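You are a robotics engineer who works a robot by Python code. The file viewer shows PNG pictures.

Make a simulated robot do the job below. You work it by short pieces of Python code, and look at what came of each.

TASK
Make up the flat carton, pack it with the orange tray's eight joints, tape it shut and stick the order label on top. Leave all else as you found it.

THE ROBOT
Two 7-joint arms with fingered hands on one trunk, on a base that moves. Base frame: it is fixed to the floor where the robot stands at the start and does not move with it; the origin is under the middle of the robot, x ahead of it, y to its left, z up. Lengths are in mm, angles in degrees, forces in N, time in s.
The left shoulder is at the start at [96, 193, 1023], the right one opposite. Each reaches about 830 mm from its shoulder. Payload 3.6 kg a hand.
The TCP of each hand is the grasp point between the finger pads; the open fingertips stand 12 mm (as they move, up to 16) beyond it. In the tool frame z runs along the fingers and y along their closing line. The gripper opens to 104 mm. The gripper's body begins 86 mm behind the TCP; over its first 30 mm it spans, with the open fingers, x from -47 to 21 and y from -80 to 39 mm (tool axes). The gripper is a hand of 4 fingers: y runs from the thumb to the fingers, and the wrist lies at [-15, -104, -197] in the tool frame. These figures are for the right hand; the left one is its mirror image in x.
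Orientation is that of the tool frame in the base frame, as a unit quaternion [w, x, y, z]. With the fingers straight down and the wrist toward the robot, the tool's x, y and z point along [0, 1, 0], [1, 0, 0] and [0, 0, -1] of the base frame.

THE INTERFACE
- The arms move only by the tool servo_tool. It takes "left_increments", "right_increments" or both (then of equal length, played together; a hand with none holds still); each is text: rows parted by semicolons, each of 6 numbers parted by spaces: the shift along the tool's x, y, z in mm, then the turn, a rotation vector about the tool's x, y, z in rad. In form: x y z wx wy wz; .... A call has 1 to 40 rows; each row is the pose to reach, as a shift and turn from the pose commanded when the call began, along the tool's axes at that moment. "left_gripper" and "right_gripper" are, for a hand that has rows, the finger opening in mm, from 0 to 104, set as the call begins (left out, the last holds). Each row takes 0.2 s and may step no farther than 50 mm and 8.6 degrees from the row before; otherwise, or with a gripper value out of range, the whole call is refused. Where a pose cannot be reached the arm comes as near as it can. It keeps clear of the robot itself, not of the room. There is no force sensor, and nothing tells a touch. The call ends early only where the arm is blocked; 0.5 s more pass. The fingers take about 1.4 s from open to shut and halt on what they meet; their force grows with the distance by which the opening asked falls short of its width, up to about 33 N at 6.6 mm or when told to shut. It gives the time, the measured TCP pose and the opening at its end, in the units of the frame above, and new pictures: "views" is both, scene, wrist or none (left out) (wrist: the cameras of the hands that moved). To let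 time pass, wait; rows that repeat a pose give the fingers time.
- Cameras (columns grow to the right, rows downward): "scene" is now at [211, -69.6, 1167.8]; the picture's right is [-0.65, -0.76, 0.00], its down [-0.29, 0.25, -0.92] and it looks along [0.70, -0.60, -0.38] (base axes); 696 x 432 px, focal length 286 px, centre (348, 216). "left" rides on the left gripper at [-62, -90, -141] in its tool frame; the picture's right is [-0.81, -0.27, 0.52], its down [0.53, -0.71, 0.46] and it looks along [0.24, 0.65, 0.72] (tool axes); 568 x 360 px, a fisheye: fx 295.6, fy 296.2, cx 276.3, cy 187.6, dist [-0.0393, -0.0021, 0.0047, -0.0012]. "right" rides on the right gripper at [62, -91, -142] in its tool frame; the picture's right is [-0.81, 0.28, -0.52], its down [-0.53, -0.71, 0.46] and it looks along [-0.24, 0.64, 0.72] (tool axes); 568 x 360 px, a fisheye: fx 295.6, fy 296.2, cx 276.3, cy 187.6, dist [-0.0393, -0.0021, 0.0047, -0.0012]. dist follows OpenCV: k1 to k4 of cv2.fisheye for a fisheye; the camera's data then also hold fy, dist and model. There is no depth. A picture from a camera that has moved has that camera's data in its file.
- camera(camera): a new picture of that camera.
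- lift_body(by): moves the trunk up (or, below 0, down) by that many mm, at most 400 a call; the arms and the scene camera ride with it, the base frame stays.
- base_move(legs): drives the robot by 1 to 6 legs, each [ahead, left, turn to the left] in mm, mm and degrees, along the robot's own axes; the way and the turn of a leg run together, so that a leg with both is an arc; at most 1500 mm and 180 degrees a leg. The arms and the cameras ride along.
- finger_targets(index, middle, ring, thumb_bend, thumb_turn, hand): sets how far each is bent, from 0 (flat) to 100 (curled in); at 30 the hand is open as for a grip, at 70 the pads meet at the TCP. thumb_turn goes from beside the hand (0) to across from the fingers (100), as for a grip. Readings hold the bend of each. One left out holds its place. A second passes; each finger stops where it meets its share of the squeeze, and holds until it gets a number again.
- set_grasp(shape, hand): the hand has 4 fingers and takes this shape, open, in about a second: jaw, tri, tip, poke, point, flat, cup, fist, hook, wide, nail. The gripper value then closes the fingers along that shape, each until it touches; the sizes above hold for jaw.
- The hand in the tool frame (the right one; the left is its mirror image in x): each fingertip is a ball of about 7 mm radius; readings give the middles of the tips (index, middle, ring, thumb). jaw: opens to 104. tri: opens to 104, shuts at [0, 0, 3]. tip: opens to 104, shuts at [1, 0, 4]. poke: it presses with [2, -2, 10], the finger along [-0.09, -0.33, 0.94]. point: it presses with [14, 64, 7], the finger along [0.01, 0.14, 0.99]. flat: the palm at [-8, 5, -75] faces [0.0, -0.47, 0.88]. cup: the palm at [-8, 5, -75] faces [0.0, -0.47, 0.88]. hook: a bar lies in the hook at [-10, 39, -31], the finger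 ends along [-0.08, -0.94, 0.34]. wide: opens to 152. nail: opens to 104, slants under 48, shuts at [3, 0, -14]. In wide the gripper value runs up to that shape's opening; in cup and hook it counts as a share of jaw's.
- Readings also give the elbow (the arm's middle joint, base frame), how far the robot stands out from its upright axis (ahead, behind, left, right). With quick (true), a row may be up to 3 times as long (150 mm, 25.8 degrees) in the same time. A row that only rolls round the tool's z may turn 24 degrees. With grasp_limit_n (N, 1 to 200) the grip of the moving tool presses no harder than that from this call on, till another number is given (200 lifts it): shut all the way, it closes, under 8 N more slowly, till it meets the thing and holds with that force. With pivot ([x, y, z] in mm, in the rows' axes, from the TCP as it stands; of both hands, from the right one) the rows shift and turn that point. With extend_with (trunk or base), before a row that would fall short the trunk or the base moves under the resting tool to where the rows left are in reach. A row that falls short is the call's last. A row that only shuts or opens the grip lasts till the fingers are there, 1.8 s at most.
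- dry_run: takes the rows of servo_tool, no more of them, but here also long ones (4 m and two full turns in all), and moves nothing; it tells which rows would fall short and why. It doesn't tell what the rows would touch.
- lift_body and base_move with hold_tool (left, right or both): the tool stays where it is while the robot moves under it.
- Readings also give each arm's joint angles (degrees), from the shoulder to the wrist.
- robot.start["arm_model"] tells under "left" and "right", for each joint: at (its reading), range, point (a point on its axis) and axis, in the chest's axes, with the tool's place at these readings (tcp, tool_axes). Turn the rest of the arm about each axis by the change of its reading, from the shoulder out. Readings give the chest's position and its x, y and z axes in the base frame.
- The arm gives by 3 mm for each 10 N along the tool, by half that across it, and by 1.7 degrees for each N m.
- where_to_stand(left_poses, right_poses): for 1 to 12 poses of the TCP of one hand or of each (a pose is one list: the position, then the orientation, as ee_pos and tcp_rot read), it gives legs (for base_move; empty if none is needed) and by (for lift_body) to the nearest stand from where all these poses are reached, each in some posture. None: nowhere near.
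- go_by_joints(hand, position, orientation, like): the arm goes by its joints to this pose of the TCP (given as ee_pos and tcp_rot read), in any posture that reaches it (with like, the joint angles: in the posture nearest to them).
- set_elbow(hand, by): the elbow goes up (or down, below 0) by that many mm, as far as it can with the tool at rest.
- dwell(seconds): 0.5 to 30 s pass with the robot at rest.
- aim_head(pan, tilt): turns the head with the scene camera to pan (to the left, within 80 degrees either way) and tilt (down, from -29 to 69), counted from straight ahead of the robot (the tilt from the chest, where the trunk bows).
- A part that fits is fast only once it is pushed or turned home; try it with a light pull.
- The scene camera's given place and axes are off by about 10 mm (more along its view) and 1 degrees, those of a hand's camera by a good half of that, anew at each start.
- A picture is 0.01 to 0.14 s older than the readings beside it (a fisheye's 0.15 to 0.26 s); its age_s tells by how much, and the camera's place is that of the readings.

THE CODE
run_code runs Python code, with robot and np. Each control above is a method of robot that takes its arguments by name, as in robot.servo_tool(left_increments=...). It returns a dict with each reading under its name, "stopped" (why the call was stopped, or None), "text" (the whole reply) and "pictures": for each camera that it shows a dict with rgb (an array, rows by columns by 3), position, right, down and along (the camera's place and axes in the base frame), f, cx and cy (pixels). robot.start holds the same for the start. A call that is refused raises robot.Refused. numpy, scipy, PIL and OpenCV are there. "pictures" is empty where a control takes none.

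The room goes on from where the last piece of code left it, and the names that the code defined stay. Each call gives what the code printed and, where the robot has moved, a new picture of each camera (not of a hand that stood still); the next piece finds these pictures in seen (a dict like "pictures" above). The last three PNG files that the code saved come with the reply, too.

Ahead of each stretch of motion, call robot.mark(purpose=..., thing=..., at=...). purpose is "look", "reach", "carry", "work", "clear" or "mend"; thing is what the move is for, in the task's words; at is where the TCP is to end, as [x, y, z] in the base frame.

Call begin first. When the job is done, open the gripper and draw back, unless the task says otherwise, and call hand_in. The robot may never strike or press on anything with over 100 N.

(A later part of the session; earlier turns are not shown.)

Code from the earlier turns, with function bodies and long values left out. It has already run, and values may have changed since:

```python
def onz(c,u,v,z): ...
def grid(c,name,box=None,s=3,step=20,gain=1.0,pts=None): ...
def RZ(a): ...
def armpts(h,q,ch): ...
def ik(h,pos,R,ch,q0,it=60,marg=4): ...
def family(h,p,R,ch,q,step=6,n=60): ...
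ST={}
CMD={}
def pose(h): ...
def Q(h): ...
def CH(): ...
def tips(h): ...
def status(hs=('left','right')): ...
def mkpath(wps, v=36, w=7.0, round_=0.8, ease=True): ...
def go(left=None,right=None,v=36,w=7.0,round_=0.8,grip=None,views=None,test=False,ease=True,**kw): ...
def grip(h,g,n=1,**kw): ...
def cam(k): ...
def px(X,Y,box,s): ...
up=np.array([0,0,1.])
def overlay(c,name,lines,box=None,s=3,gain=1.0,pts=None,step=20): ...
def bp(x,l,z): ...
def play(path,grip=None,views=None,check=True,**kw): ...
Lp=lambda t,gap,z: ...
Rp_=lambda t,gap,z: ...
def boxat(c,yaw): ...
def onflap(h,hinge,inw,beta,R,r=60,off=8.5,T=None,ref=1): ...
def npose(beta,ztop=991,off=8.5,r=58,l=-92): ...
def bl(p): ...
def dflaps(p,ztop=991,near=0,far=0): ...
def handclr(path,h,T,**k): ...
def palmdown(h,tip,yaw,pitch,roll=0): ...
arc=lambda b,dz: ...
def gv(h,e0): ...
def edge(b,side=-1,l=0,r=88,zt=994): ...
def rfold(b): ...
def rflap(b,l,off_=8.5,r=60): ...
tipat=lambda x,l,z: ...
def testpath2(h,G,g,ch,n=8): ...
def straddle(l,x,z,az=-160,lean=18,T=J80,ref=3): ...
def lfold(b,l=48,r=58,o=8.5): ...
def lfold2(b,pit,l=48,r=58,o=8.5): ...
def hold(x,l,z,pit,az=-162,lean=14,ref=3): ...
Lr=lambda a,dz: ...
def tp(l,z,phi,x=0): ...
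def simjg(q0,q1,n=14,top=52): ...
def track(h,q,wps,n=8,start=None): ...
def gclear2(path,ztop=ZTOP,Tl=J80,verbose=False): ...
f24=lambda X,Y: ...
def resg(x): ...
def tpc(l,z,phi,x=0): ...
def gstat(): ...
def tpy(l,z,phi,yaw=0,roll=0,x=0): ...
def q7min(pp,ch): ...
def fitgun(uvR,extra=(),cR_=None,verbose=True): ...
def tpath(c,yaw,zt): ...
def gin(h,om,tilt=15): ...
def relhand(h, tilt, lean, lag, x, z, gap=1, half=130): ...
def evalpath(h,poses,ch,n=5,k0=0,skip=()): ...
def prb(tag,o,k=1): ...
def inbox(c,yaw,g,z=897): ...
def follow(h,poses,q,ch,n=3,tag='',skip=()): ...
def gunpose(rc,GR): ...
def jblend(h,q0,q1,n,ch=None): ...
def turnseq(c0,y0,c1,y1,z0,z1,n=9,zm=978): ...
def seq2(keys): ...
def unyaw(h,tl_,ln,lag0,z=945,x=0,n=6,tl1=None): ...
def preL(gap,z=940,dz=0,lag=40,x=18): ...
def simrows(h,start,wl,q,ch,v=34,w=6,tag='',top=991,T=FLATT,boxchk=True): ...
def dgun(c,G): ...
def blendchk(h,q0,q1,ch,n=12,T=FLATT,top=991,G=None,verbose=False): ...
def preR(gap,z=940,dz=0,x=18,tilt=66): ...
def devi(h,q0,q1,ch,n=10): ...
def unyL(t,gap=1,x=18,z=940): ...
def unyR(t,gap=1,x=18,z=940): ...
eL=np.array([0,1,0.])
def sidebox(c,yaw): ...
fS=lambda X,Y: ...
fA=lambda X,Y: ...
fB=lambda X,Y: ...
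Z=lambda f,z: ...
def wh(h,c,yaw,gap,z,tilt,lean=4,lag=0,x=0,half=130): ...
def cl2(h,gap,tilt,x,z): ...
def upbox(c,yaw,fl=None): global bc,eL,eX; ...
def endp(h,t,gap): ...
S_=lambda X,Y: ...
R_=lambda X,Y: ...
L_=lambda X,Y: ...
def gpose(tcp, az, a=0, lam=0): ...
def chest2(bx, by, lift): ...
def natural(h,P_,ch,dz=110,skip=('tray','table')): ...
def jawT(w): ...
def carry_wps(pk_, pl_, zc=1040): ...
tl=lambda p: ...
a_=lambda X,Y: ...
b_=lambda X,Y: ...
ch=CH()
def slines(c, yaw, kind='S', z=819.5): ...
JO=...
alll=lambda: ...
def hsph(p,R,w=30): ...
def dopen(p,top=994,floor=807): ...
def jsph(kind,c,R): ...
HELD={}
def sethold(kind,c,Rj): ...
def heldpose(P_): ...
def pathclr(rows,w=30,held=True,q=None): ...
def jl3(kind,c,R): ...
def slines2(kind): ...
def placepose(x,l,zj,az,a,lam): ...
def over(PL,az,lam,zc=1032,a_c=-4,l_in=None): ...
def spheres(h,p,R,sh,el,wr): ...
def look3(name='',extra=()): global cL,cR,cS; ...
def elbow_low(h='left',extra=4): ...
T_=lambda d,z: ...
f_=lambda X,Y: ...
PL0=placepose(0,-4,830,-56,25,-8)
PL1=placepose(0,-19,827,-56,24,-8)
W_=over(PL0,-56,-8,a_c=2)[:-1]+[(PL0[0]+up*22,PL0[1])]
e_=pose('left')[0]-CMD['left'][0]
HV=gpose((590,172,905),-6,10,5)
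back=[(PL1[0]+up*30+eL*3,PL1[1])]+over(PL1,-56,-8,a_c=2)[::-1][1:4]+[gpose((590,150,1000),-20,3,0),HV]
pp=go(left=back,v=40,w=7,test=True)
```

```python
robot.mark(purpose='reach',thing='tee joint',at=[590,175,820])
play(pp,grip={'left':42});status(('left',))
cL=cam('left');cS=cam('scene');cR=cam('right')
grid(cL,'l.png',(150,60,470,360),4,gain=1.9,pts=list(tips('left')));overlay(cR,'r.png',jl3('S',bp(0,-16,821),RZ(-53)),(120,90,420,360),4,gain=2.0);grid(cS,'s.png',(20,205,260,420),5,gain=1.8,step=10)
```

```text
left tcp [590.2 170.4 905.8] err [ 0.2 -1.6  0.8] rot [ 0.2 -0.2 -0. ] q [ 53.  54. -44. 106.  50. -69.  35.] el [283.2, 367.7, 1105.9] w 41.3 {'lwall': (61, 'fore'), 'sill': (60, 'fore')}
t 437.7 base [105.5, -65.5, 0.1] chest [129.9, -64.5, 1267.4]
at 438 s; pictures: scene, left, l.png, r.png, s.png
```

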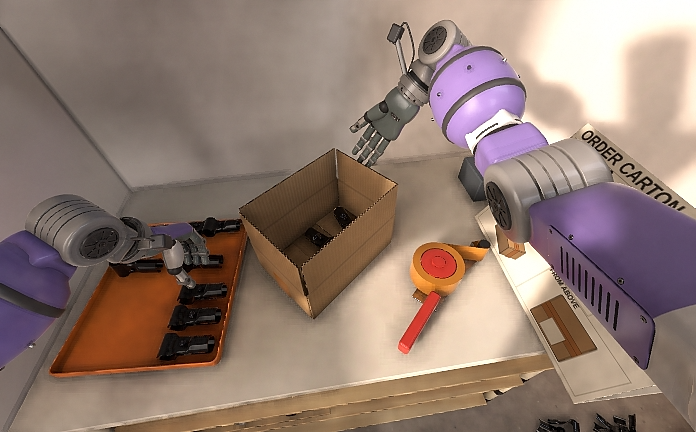

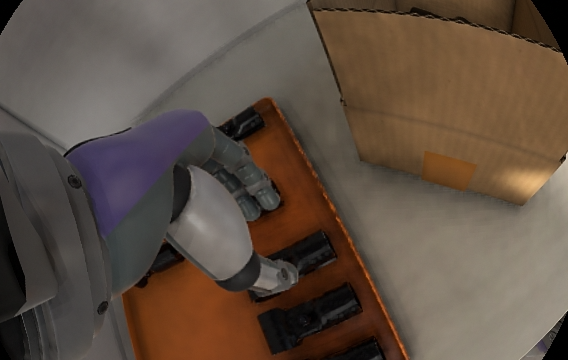

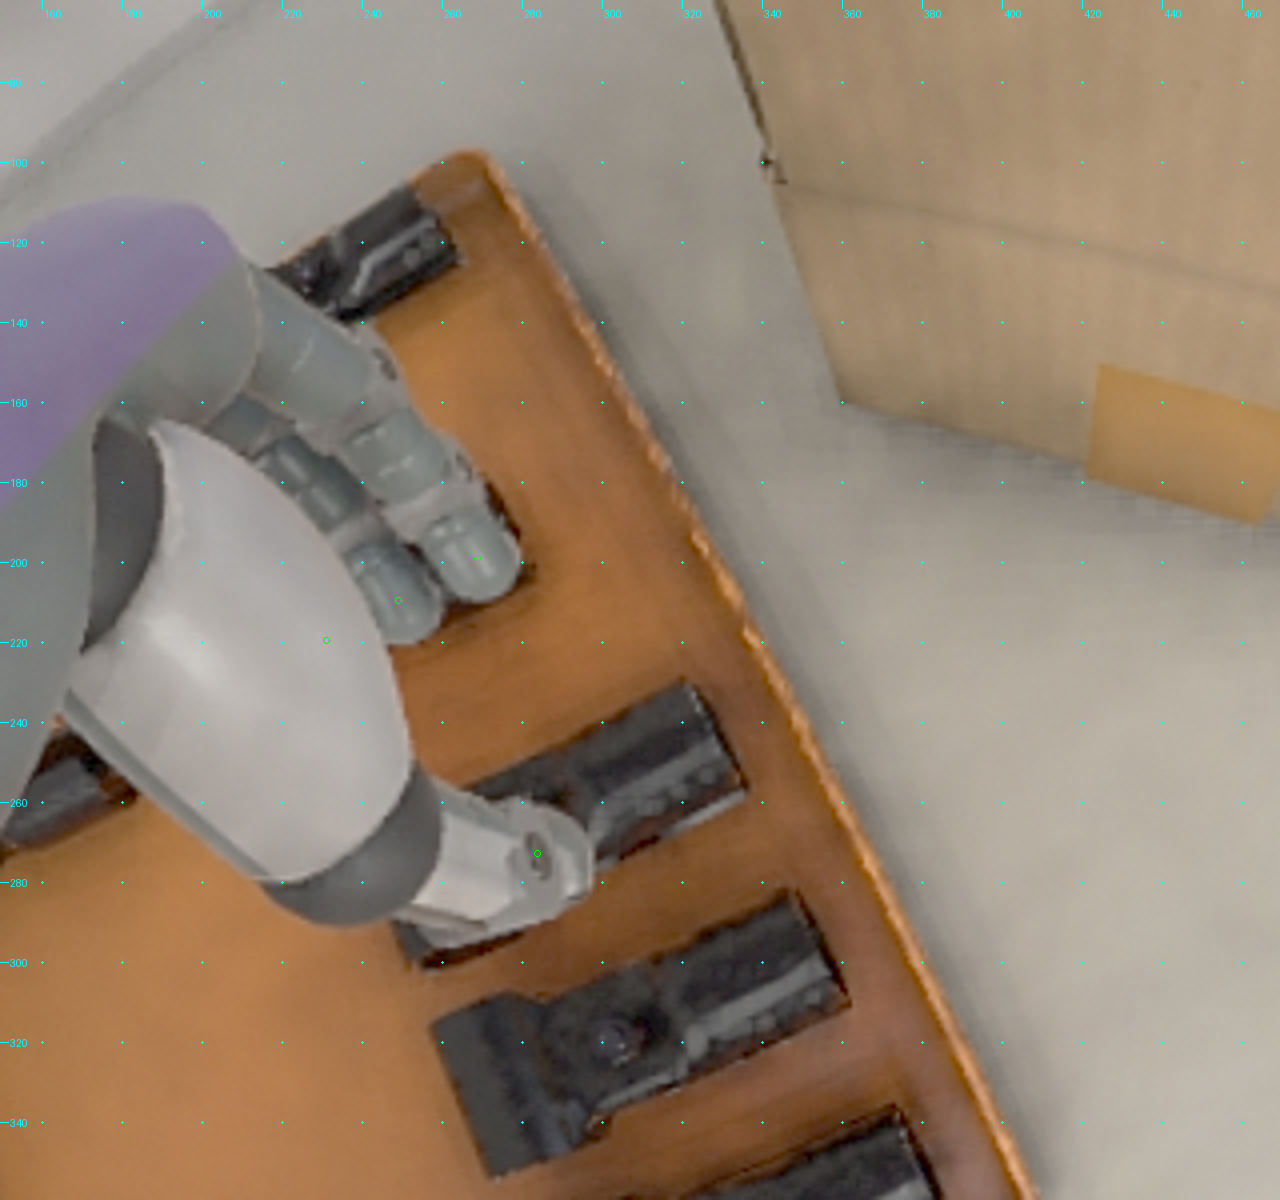

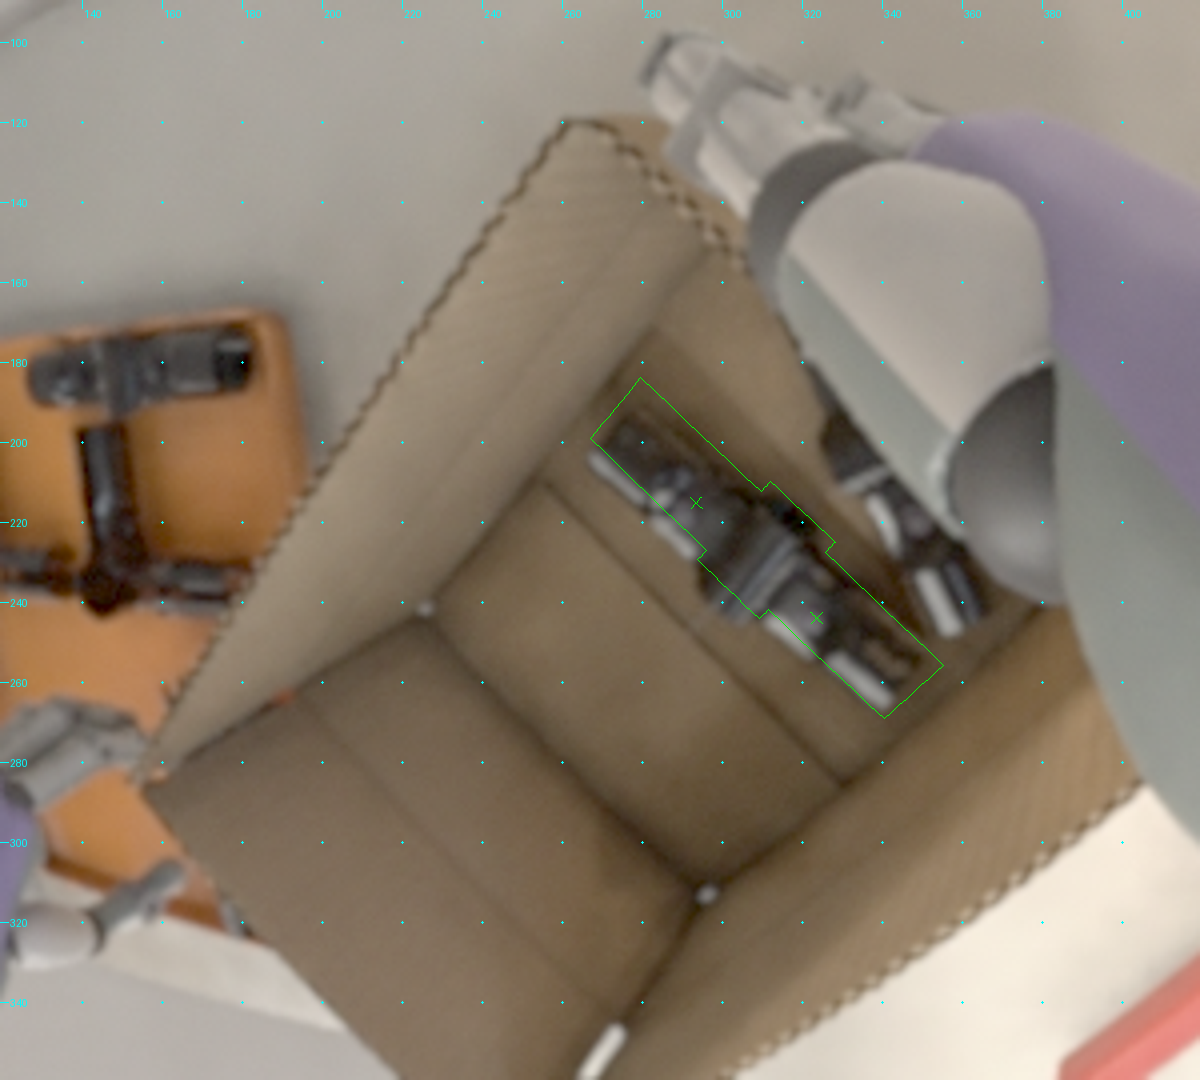

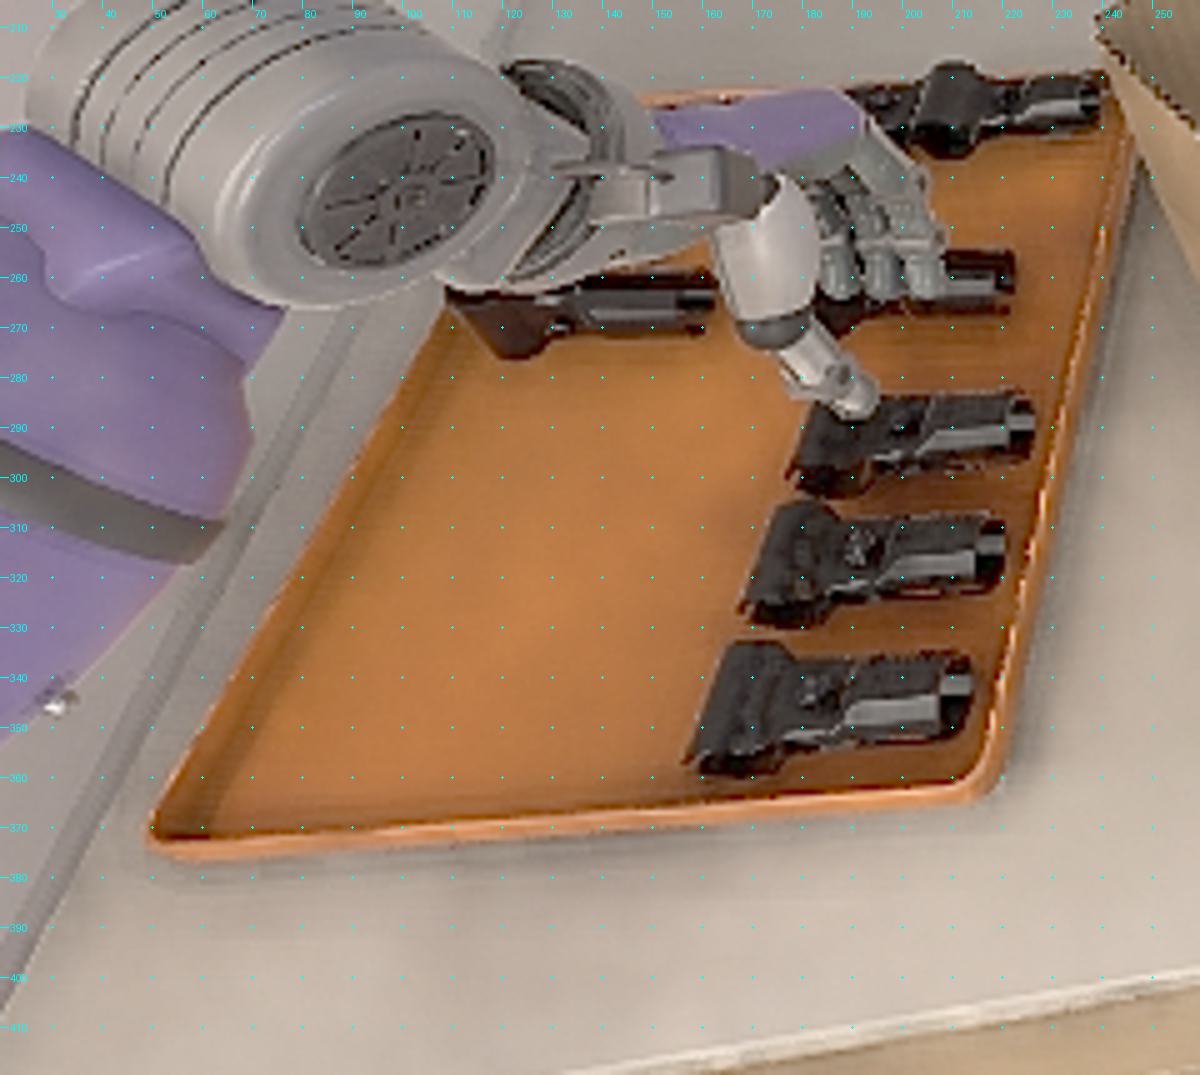

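```python
import time
cS=cam('scene');cL=cam('left');cR=cam('right')
grid(cL,'l.png',(130,40,450,360),3.5,gain=1.5)
grid(cL,'l2.png',None,2,gain=1.5)
grid(cS,'s.png',None,2,gain=1.3)
status()
```

```text
left tcp [590.2 170.4 905.8] err [ 0.2 -1.6  0.8] rot [ 0.2 -0.2 -0. ] q [ 53.  54. -44. 106.  50. -69.  35.] el [283.2, 367.7, 1105.9] w 41.3 {'lwall': (61, 'fore'), 'sill': (60, 'fore')}
right tcp [ 716.7 -153.3 1050.6] err [ 0.9 -0.6  0.4] rot [ 0.  -0.  -0.1] q [  83.   12.  -16.   42.   59. -100.   56.] el [440.2, -313.5, 1157.1] w 96.0 {}
t 437.7 base [105.5, -65.5, 0.1] chest [129.9, -64.5, 1267.4]
at 438 s; pictures: l.png, l2.png, s.png
```

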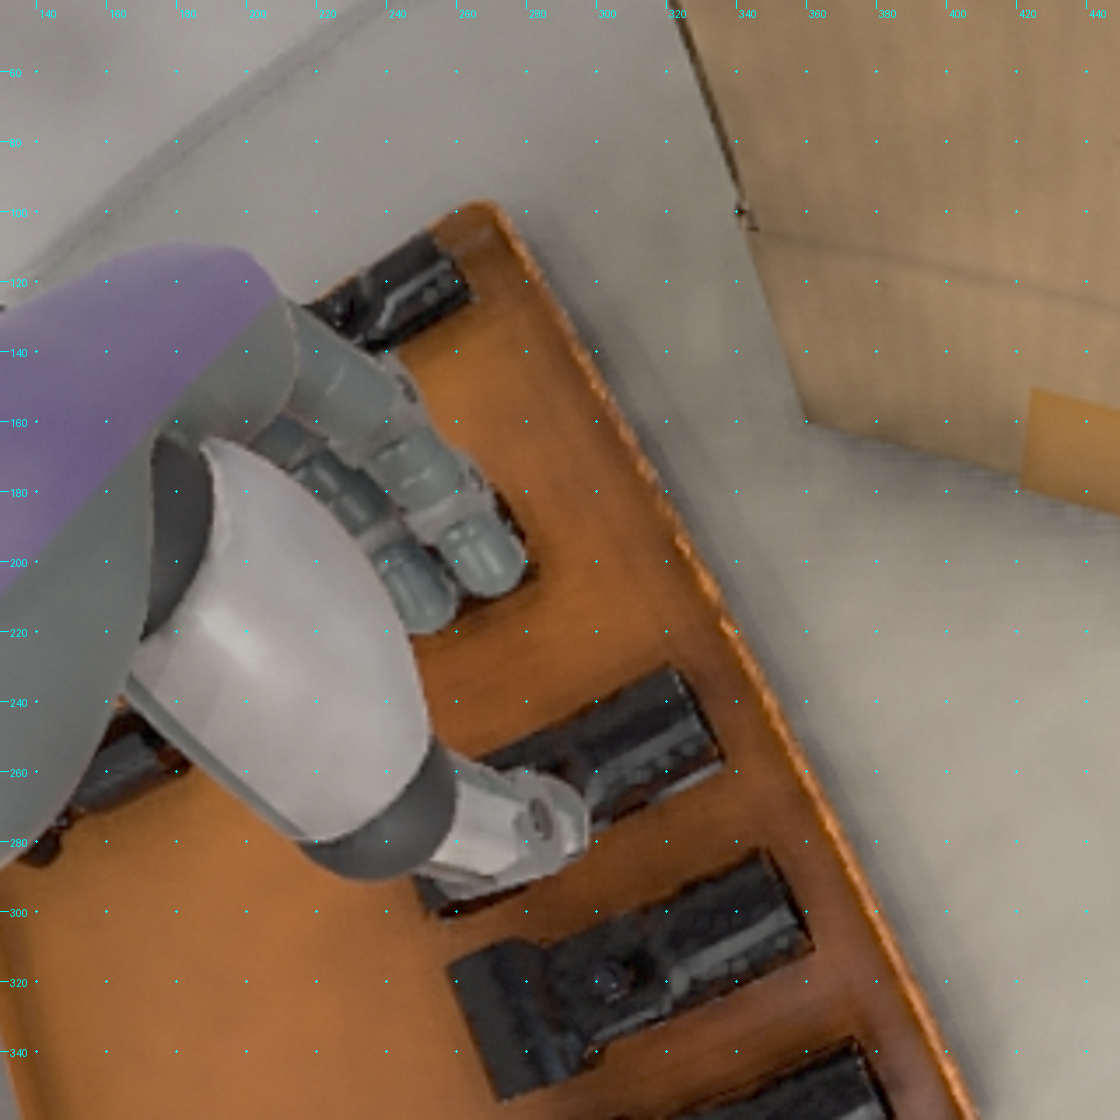

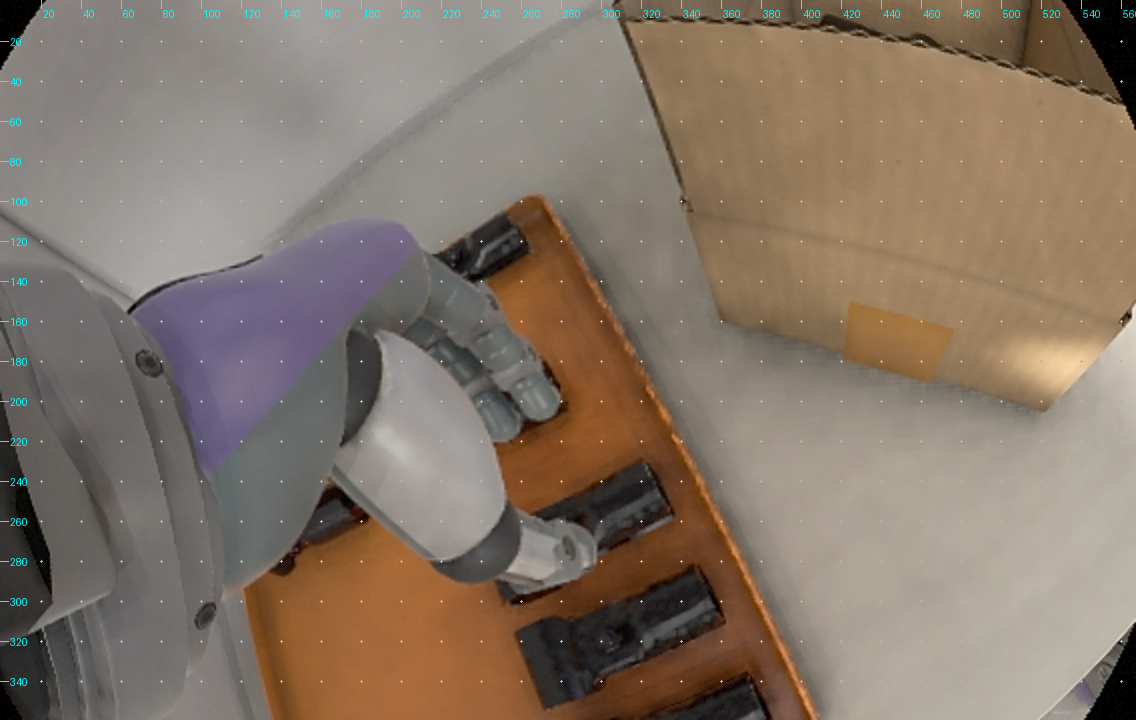

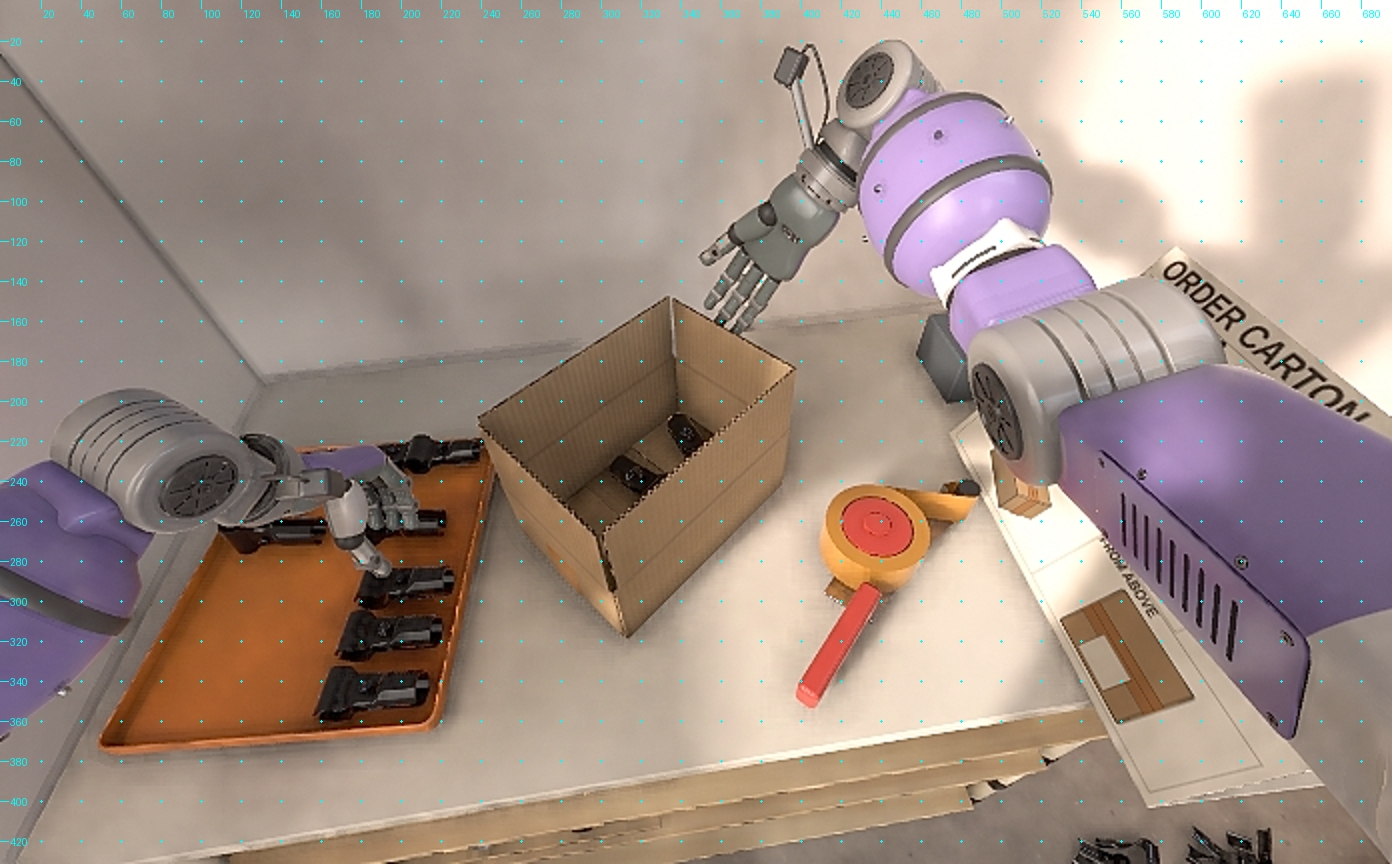

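```python
B=(130,40);s=3.5
for n,(X,Y,z) in dict(T3a=(672,665,824),T3b=(724,762,824),T3h=(440,918,822),T2a=(765,850,824),T2b=(814,947,824),T2h1=(447,965,830),T2h2=(500,1100,826),T2bolt=(612,980,838),T1a=(855,1040,824)).items():
    print(n,np.round(onz(cL,*px(X,Y,B,s),z),1))
print(JO)
```

```text
T3a [601.1 146.8 824. ]
T3b [571.8 149.  824. ]
T3h [577.4 235.8 822. ]
T2a [547.1 152.  824. ]
T2b [519.8 154.4 824. ]
T2h1 [563.3 236.7 830. ]
T2h2 [524.9 242.9 826. ]
T2bolt [537.7 197.3 838. ]
T1a [494.3 157.7 824. ]
{'S2': ((508.7, 353.5), -2.7, 'S'), 'S1': ((453, 356), -2.7, 'S'), 'T1': ((450, 233), -2.7, 'T'), 'T2': ((504, 230.5), -2.7, 'T'), 'T3': ((558.7, 227.4), -2.7, 'T'), 'S3': ((735, 222), -2.7, 'S'), 'Lb': ((628, 252), -2.7, 'L'), 'La': ((632, 388), -2.7, 'L')}
at 438 s; pictures: none, as the robot has not moved
```

```python
def jpose(c,yaw,z=819.5): return np.array([c[0],c[1],z]),RZ(yaw)
T3=jpose((595.5,222.5),-6.5)
overlay(cL,'l.png',jl3('T',*T3)+jl3('T',*jpose((542.5,228),-6.9)),(130,40,450,360),3.5,gain=1.5)
pg=T3[0]+T3[1]@[0,-48,0]
print(pg)
G=gpose(pg+[0,1,0],-6.5,10,5)
path=go(left=[G],v=28,test=True)
pathclr(path['left'],42,held=False)
```

```text
[590.1 174.8 819.5]
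pred left 6 rows err 0.4 marg 40 q [ 47.  49. -47.  94.  45. -57.  30.] {'sill': (52, 'fore', 3), 'tray': (29, 'palm', 5)}
dry: every row is in reach
left fingertips at the last pose, as now bent (base frame): [[616.0, 165.0, 813.0], [619.0, 182.0, 811.0], [621.0, 198.0, 813.0], [561.0, 179.0, 823.0]]
6 rows marg 40 {'hand': (80, 'h4', 0), 'arm': (187, 'fore', 5), 'right': (357, 0), 'lwall': (62, 'fore', 0), 'sill': (52, 'fore', 3)} [ 47.  49. -47.  94.  45. -57.  30.]
at 438 s; pictures: scene, l.png
```

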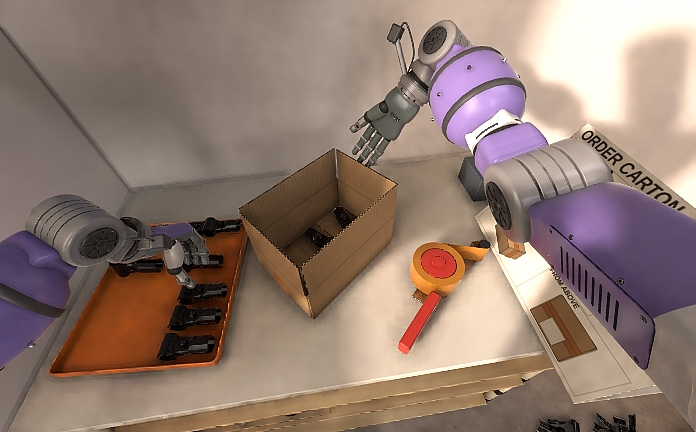

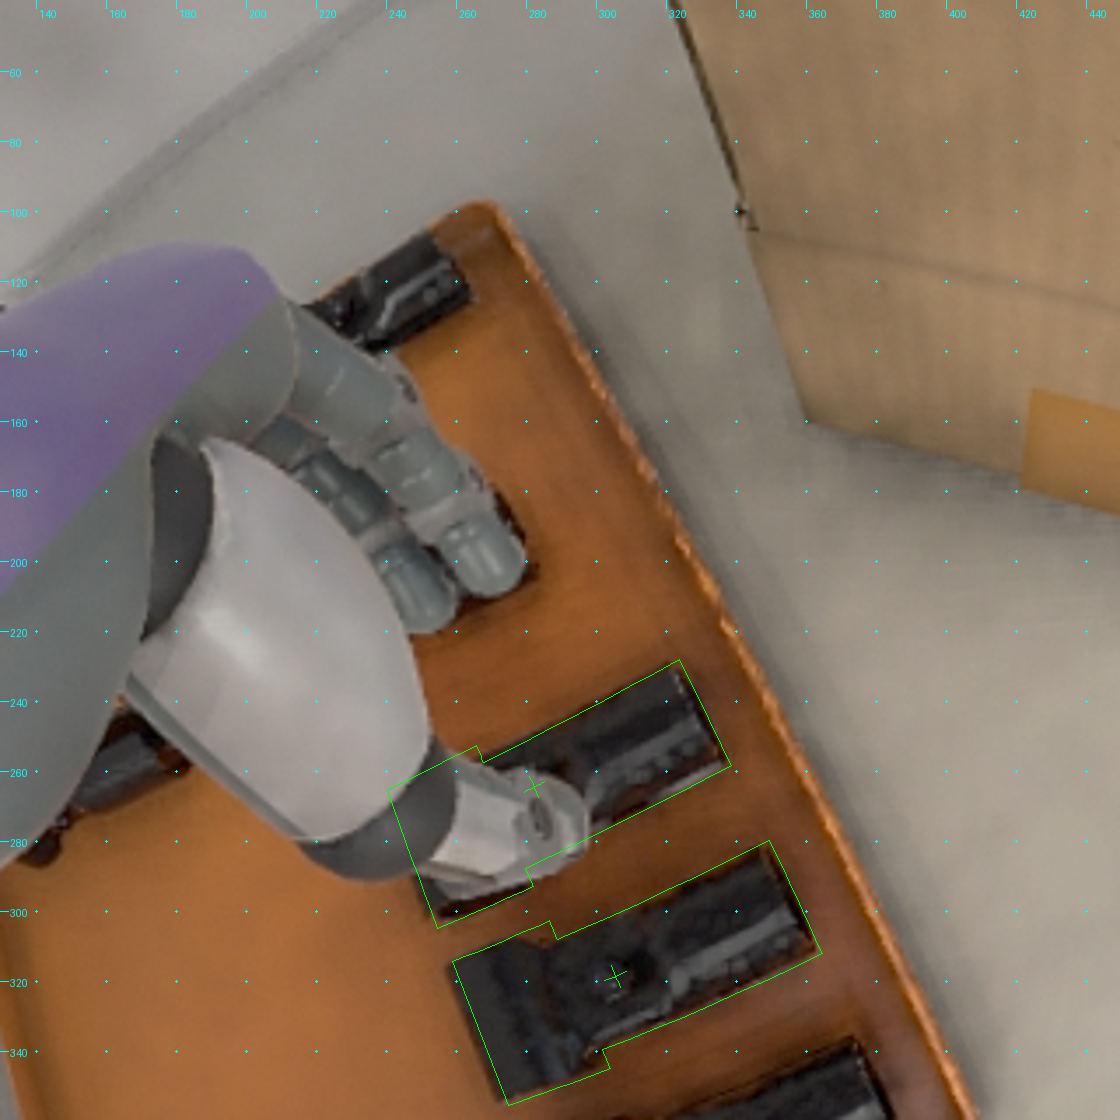

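```python
robot.mark(purpose='reach',thing='tee joint in the orange tray',at=[float(x) for x in G[0]])
go(left=[G],v=28)
print(pose('left')[0],tips('left'))
grip('left',0,n=3,grasp_limit_n=28)
status(('left',));print(tips('left'))
cL=cam('left');overlay(cL,'l.png',jl3('T',*T3),(130,40,450,360),3.5,gain=1.5)
```

```text
[589.  174.5 820.5] [[614.5 164.8 812.1]
 [617.1 181.7 810.8]
 [619.4 197.1 811.9]
 [560.3 178.6 822.5]]
left tcp [589.8 174.  819.3] err [-0.3 -1.8 -0.2] rot [ 0.2 -0.1 -0.2] q [ 47.  49. -47.  95.  45. -58.  31.] el [273.3, 350.9, 1076.6] w 23.0 {'sill': (52, 'fore'), 'tray': (31, 'palm')}
t 440.9 base [105.5, -65.5, 0.1] chest [130.0, -64.3, 1267.4]
[[607.2 166.6 812.9]
 [608.5 182.7 811.4]
 [610.5 199.6 813.6]
 [569.5 175.1 819.6]]
at 441 s; pictures: scene, left, l.png
```

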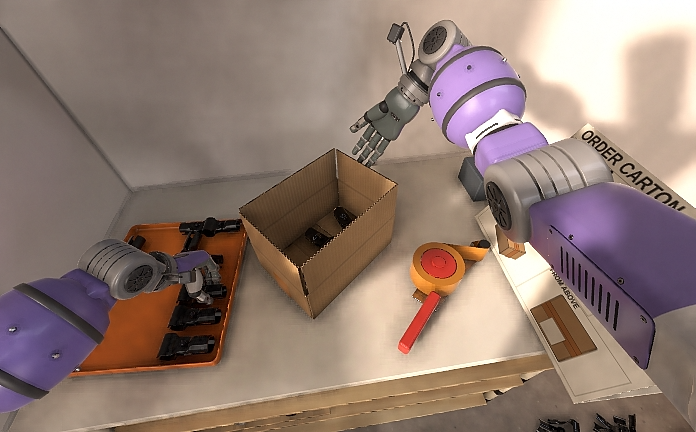

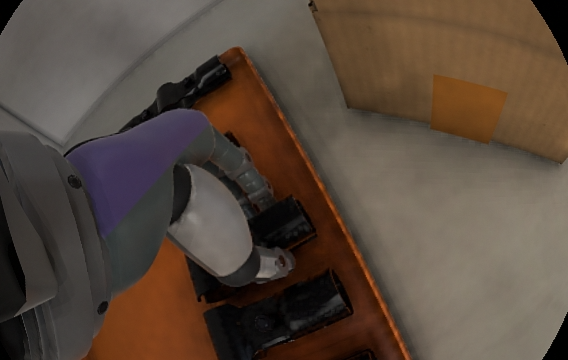

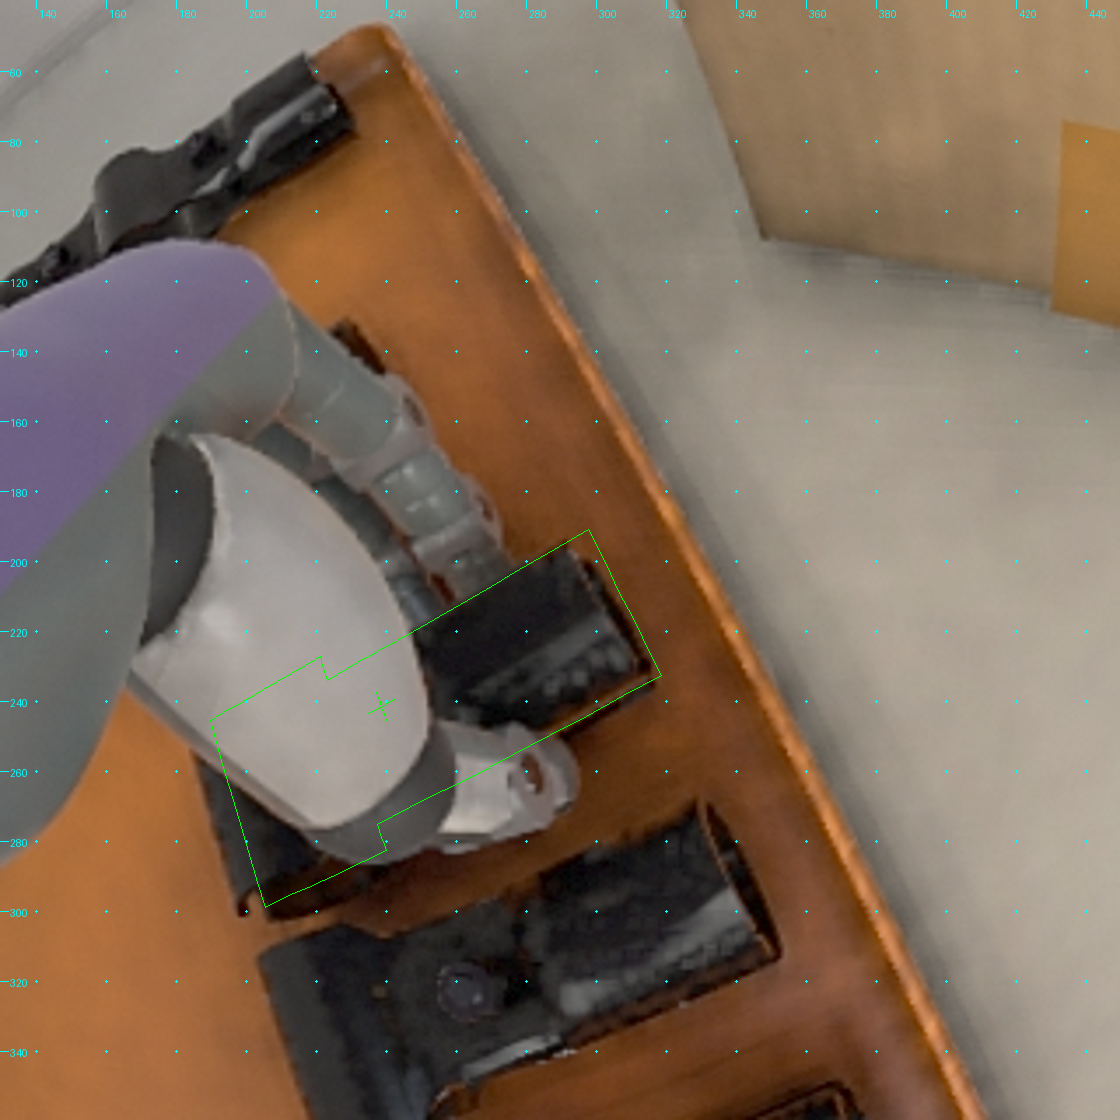

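```python
sethold('T',T3[0]+[-0.5,1,0],T3[1])
print(HELD)
def carry(x,l,zj,az,a,lam,lift=60,zc=1032,a_c=-4,v=40,w=7,l_in=None,pre=()):
    PL=placepose(x,l,zj,az,a,lam)
    p,R=CMD['left']
    W=[(p+up*lift,R)]+list(pre)+over(PL,az,lam,zc=zc,a_c=a_c,l_in=l_in)+[PL]
    return PL,W
for a,lam in((20,5),(25,8),(25,0),(30,5)):
    PL,W=carry(30,36,826,-54,a,lam,lift=110)
    print(a,lam,bl(PL[0]));path=mkpath({'left':W},40,7);pathclr(path['left'],24)
    c,R=heldpose(PL);print([ (bl(c+R@np.array(v))) for v in((0,-76.5,0),(0,14,0),(21.5,0,0),(-21.5,0,0))])
```

```text
{'kind': 'T', 'c': array([49.6, -1.3, -4.2]), 'R': array([[ 0. ,  1. , -0.1],
       [ 1. , -0. , -0.2],
       [-0.2, -0.1, -1. ]])}
20 5 [-20.  37. 826.]
19 rows marg 13 {'hand': (6, 'h30', 18), 'arm': (6, 'fore', 18), 'right': (117, 15), 'joint': (20, 'j', 10), 'lwall': (40, 'fore', 6), 'sill': (52, 'fore', 0)} [ 71.  12. -66.  64.  59. -70. -10.]
[array([-46.,  39., 826.]), array([ 44.,  35., 826.]), array([ 29.,  15., 822.]), array([ 31.,  57., 830.])]
25 8 [-20.  38. 829.]
19 rows marg 14 {'hand': (17, 'h30', 18), 'arm': (5, 'fore', 18), 'right': (114, 15), 'joint': (17, 'j', 10), 'lwall': (39, 'fore', 6), 'sill': (52, 'fore', 0)} [ 74.   8. -67.  55.  63. -74. -13.]
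[array([-46.,  39., 830.]), array([ 44.,  35., 825.]), array([ 29.,  15., 820.]), array([ 31.,  57., 832.])]
25 0 [-20.  38. 822.]
19 rows marg 11 {'hand': (-10, 'h30', 18), 'arm': (1, 'fore', 18), 'right': (114, 15), 'joint': (22, 'j', 9), 'lwall': (42, 'fore', 6), 'sill': (52, 'fore', 0)} [ 73.   9. -69.  62.  54. -73.  -6.]
[array([-46.,  39., 820.]), array([ 44.,  35., 827.]), array([ 30.,  15., 820.]), array([ 30.,  57., 832.])]
30 5 [-20.  38. 826.]
19 rows marg 13 {'hand': (7, 'h30', 18), 'arm': (7, 'fore', 18), 'right': (110, 15), 'joint': (20, 'j', 10), 'lwall': (40, 'fore', 6), 'sill': (52, 'fore', 0)} [ 76.   4. -69.  50.  61. -76. -12.]
[array([-46.,  40., 827.]), array([ 44.,  35., 826.]), array([ 29.,  16., 819.]), array([ 31.,  56., 833.])]
at 441 s; pictures: none, as the robot has not moved
```

```python
for az,a,lam,x,zj in((-54,30,10,31,828),(-54,35,10,31,829),(-48,30,10,31,828),(-60,30,10,31,828),(-54,25,14,31,828),(-54,30,14,31,828)):
    PL,W=carry(x,36,zj,az,a,lam,lift=110)
    print(az,a,lam,bl(PL[0]));path=mkpath({'left':W},40,7);q=pathclr(path['left'],24)
    A=spheres('left',*armpts('left',q,CH()))[:12];print([(n,bl(c),r,round(dopen(c)-r)) for c,r,n in A[:-1] if dopen(c)-r<25])
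```

```text
-54 30 10 [-19.  38. 832.]
19 rows marg 15 {'hand': (23, 'h28', 18), 'arm': (12, 'fore', 18), 'right': (110, 15), 'joint': (16, 'j', 10), 'lwall': (38, 'fore', 6), 'sill': (52, 'fore', 0)} [ 77.   3. -68.  44.  66. -77. -17.]
[('fore', array([ -10.,  157., 1079.]), 65, 23), ('fore', array([   3.,  120., 1070.]), 65, 12)]
-54 35 10 [-19.  39. 833.]
20 rows marg 16 {'hand': (23, 'h28', 19), 'arm': (22, 'fore', 19), 'right': (108, 16), 'joint': (17, 'j', 10), 'lwall': (38, 'fore', 7), 'sill': (52, 'fore', 0)} [ 80.  -3. -69.  33.  67. -79. -21.]
[('fore', array([  -3.,   97., 1075.]), 65, 22)]
-48 30 10 [-18.  33. 832.]
19 rows marg 13 {'hand': (22, 'h28', 18), 'arm': (11, 'fore', 18), 'right': (107, 15), 'joint': (15, 'j', 10), 'lwall': (38, 'fore', 6), 'sill': (52, 'fore', 0)} [ 77.   3. -67.  44.  65. -76. -12.]
[('fore', array([ -10.,  157., 1078.]), 65, 23), ('fore', array([   3.,  120., 1070.]), 65, 11)]
-60 30 10 [-18.  43. 832.]
20 rows marg 18 {'hand': (24, 'h28', 19), 'arm': (12, 'fore', 19), 'right': (111, 16), 'joint': (18, 'j', 11), 'lwall': (38, 'fore', 7), 'sill': (52, 'fore', 0)} [ 78.   3. -69.  44.  68. -78. -23.]
[('fore', array([ -10.,  157., 1079.]), 65, 24), ('fore', array([   3.,  119., 1071.]), 65, 12)]
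-54 25 14 [-18.  38. 836.]
19 rows marg 18 {'hand': (10, 'h28', 18), 'arm': (9, 'fore', 18), 'right': (113, 15), 'joint': (13, 'j', 10), 'lwall': (36, 'fore', 7), 'sill': (52, 'fore', 0)} [ 76.   6. -65.  48.  70. -75. -19.]
[('fore', array([  17.,  138., 1067.]), 65, 9)]
-54 30 14 [-18.  38. 836.]
19 rows marg 17 {'hand': (11, 'h28', 18), 'arm': (14, 'fore', 18), 'right': (109, 15), 'joint': (13, 'j', 10), 'lwall': (37, 'fore', 6), 'sill': (52, 'fore', 0)} [ 79.   1. -67.  38.  70. -78. -22.]
[('fore', array([  -4.,  152., 1082.]), 65, 25), ('fore', array([  12.,  116., 1072.]), 65, 14)]
at 441 s; pictures: none, as the robot has not moved
```

```python
PL,W=carry(31,36,830,-54,30,9,lift=110)
robot.mark(purpose='carry',thing='tee joint into the carton',at=[float(x) for x in PL[0]])
go(left=W,v=[36,40,40,40,40,34,22],w=7)
status(('left',))
look3(extra=jl3('T',*heldpose(pose('left'))))
```

```text
left tcp [614.8 -70.4 846.9] err [ 2.8 -6.6 13.4] rot [-1.4 -1.9 -0.9] q [ 78.   5. -68.  50.  65. -77. -15.] el [425.3, 128.1, 1112.4] w 21.0 {}
t 445.4 base [105.4, -65.5, 0.1] chest [127.2, -63.6, 1267.0]
at 445 s; pictures: scene, left, s.png, r.png, l.png
```

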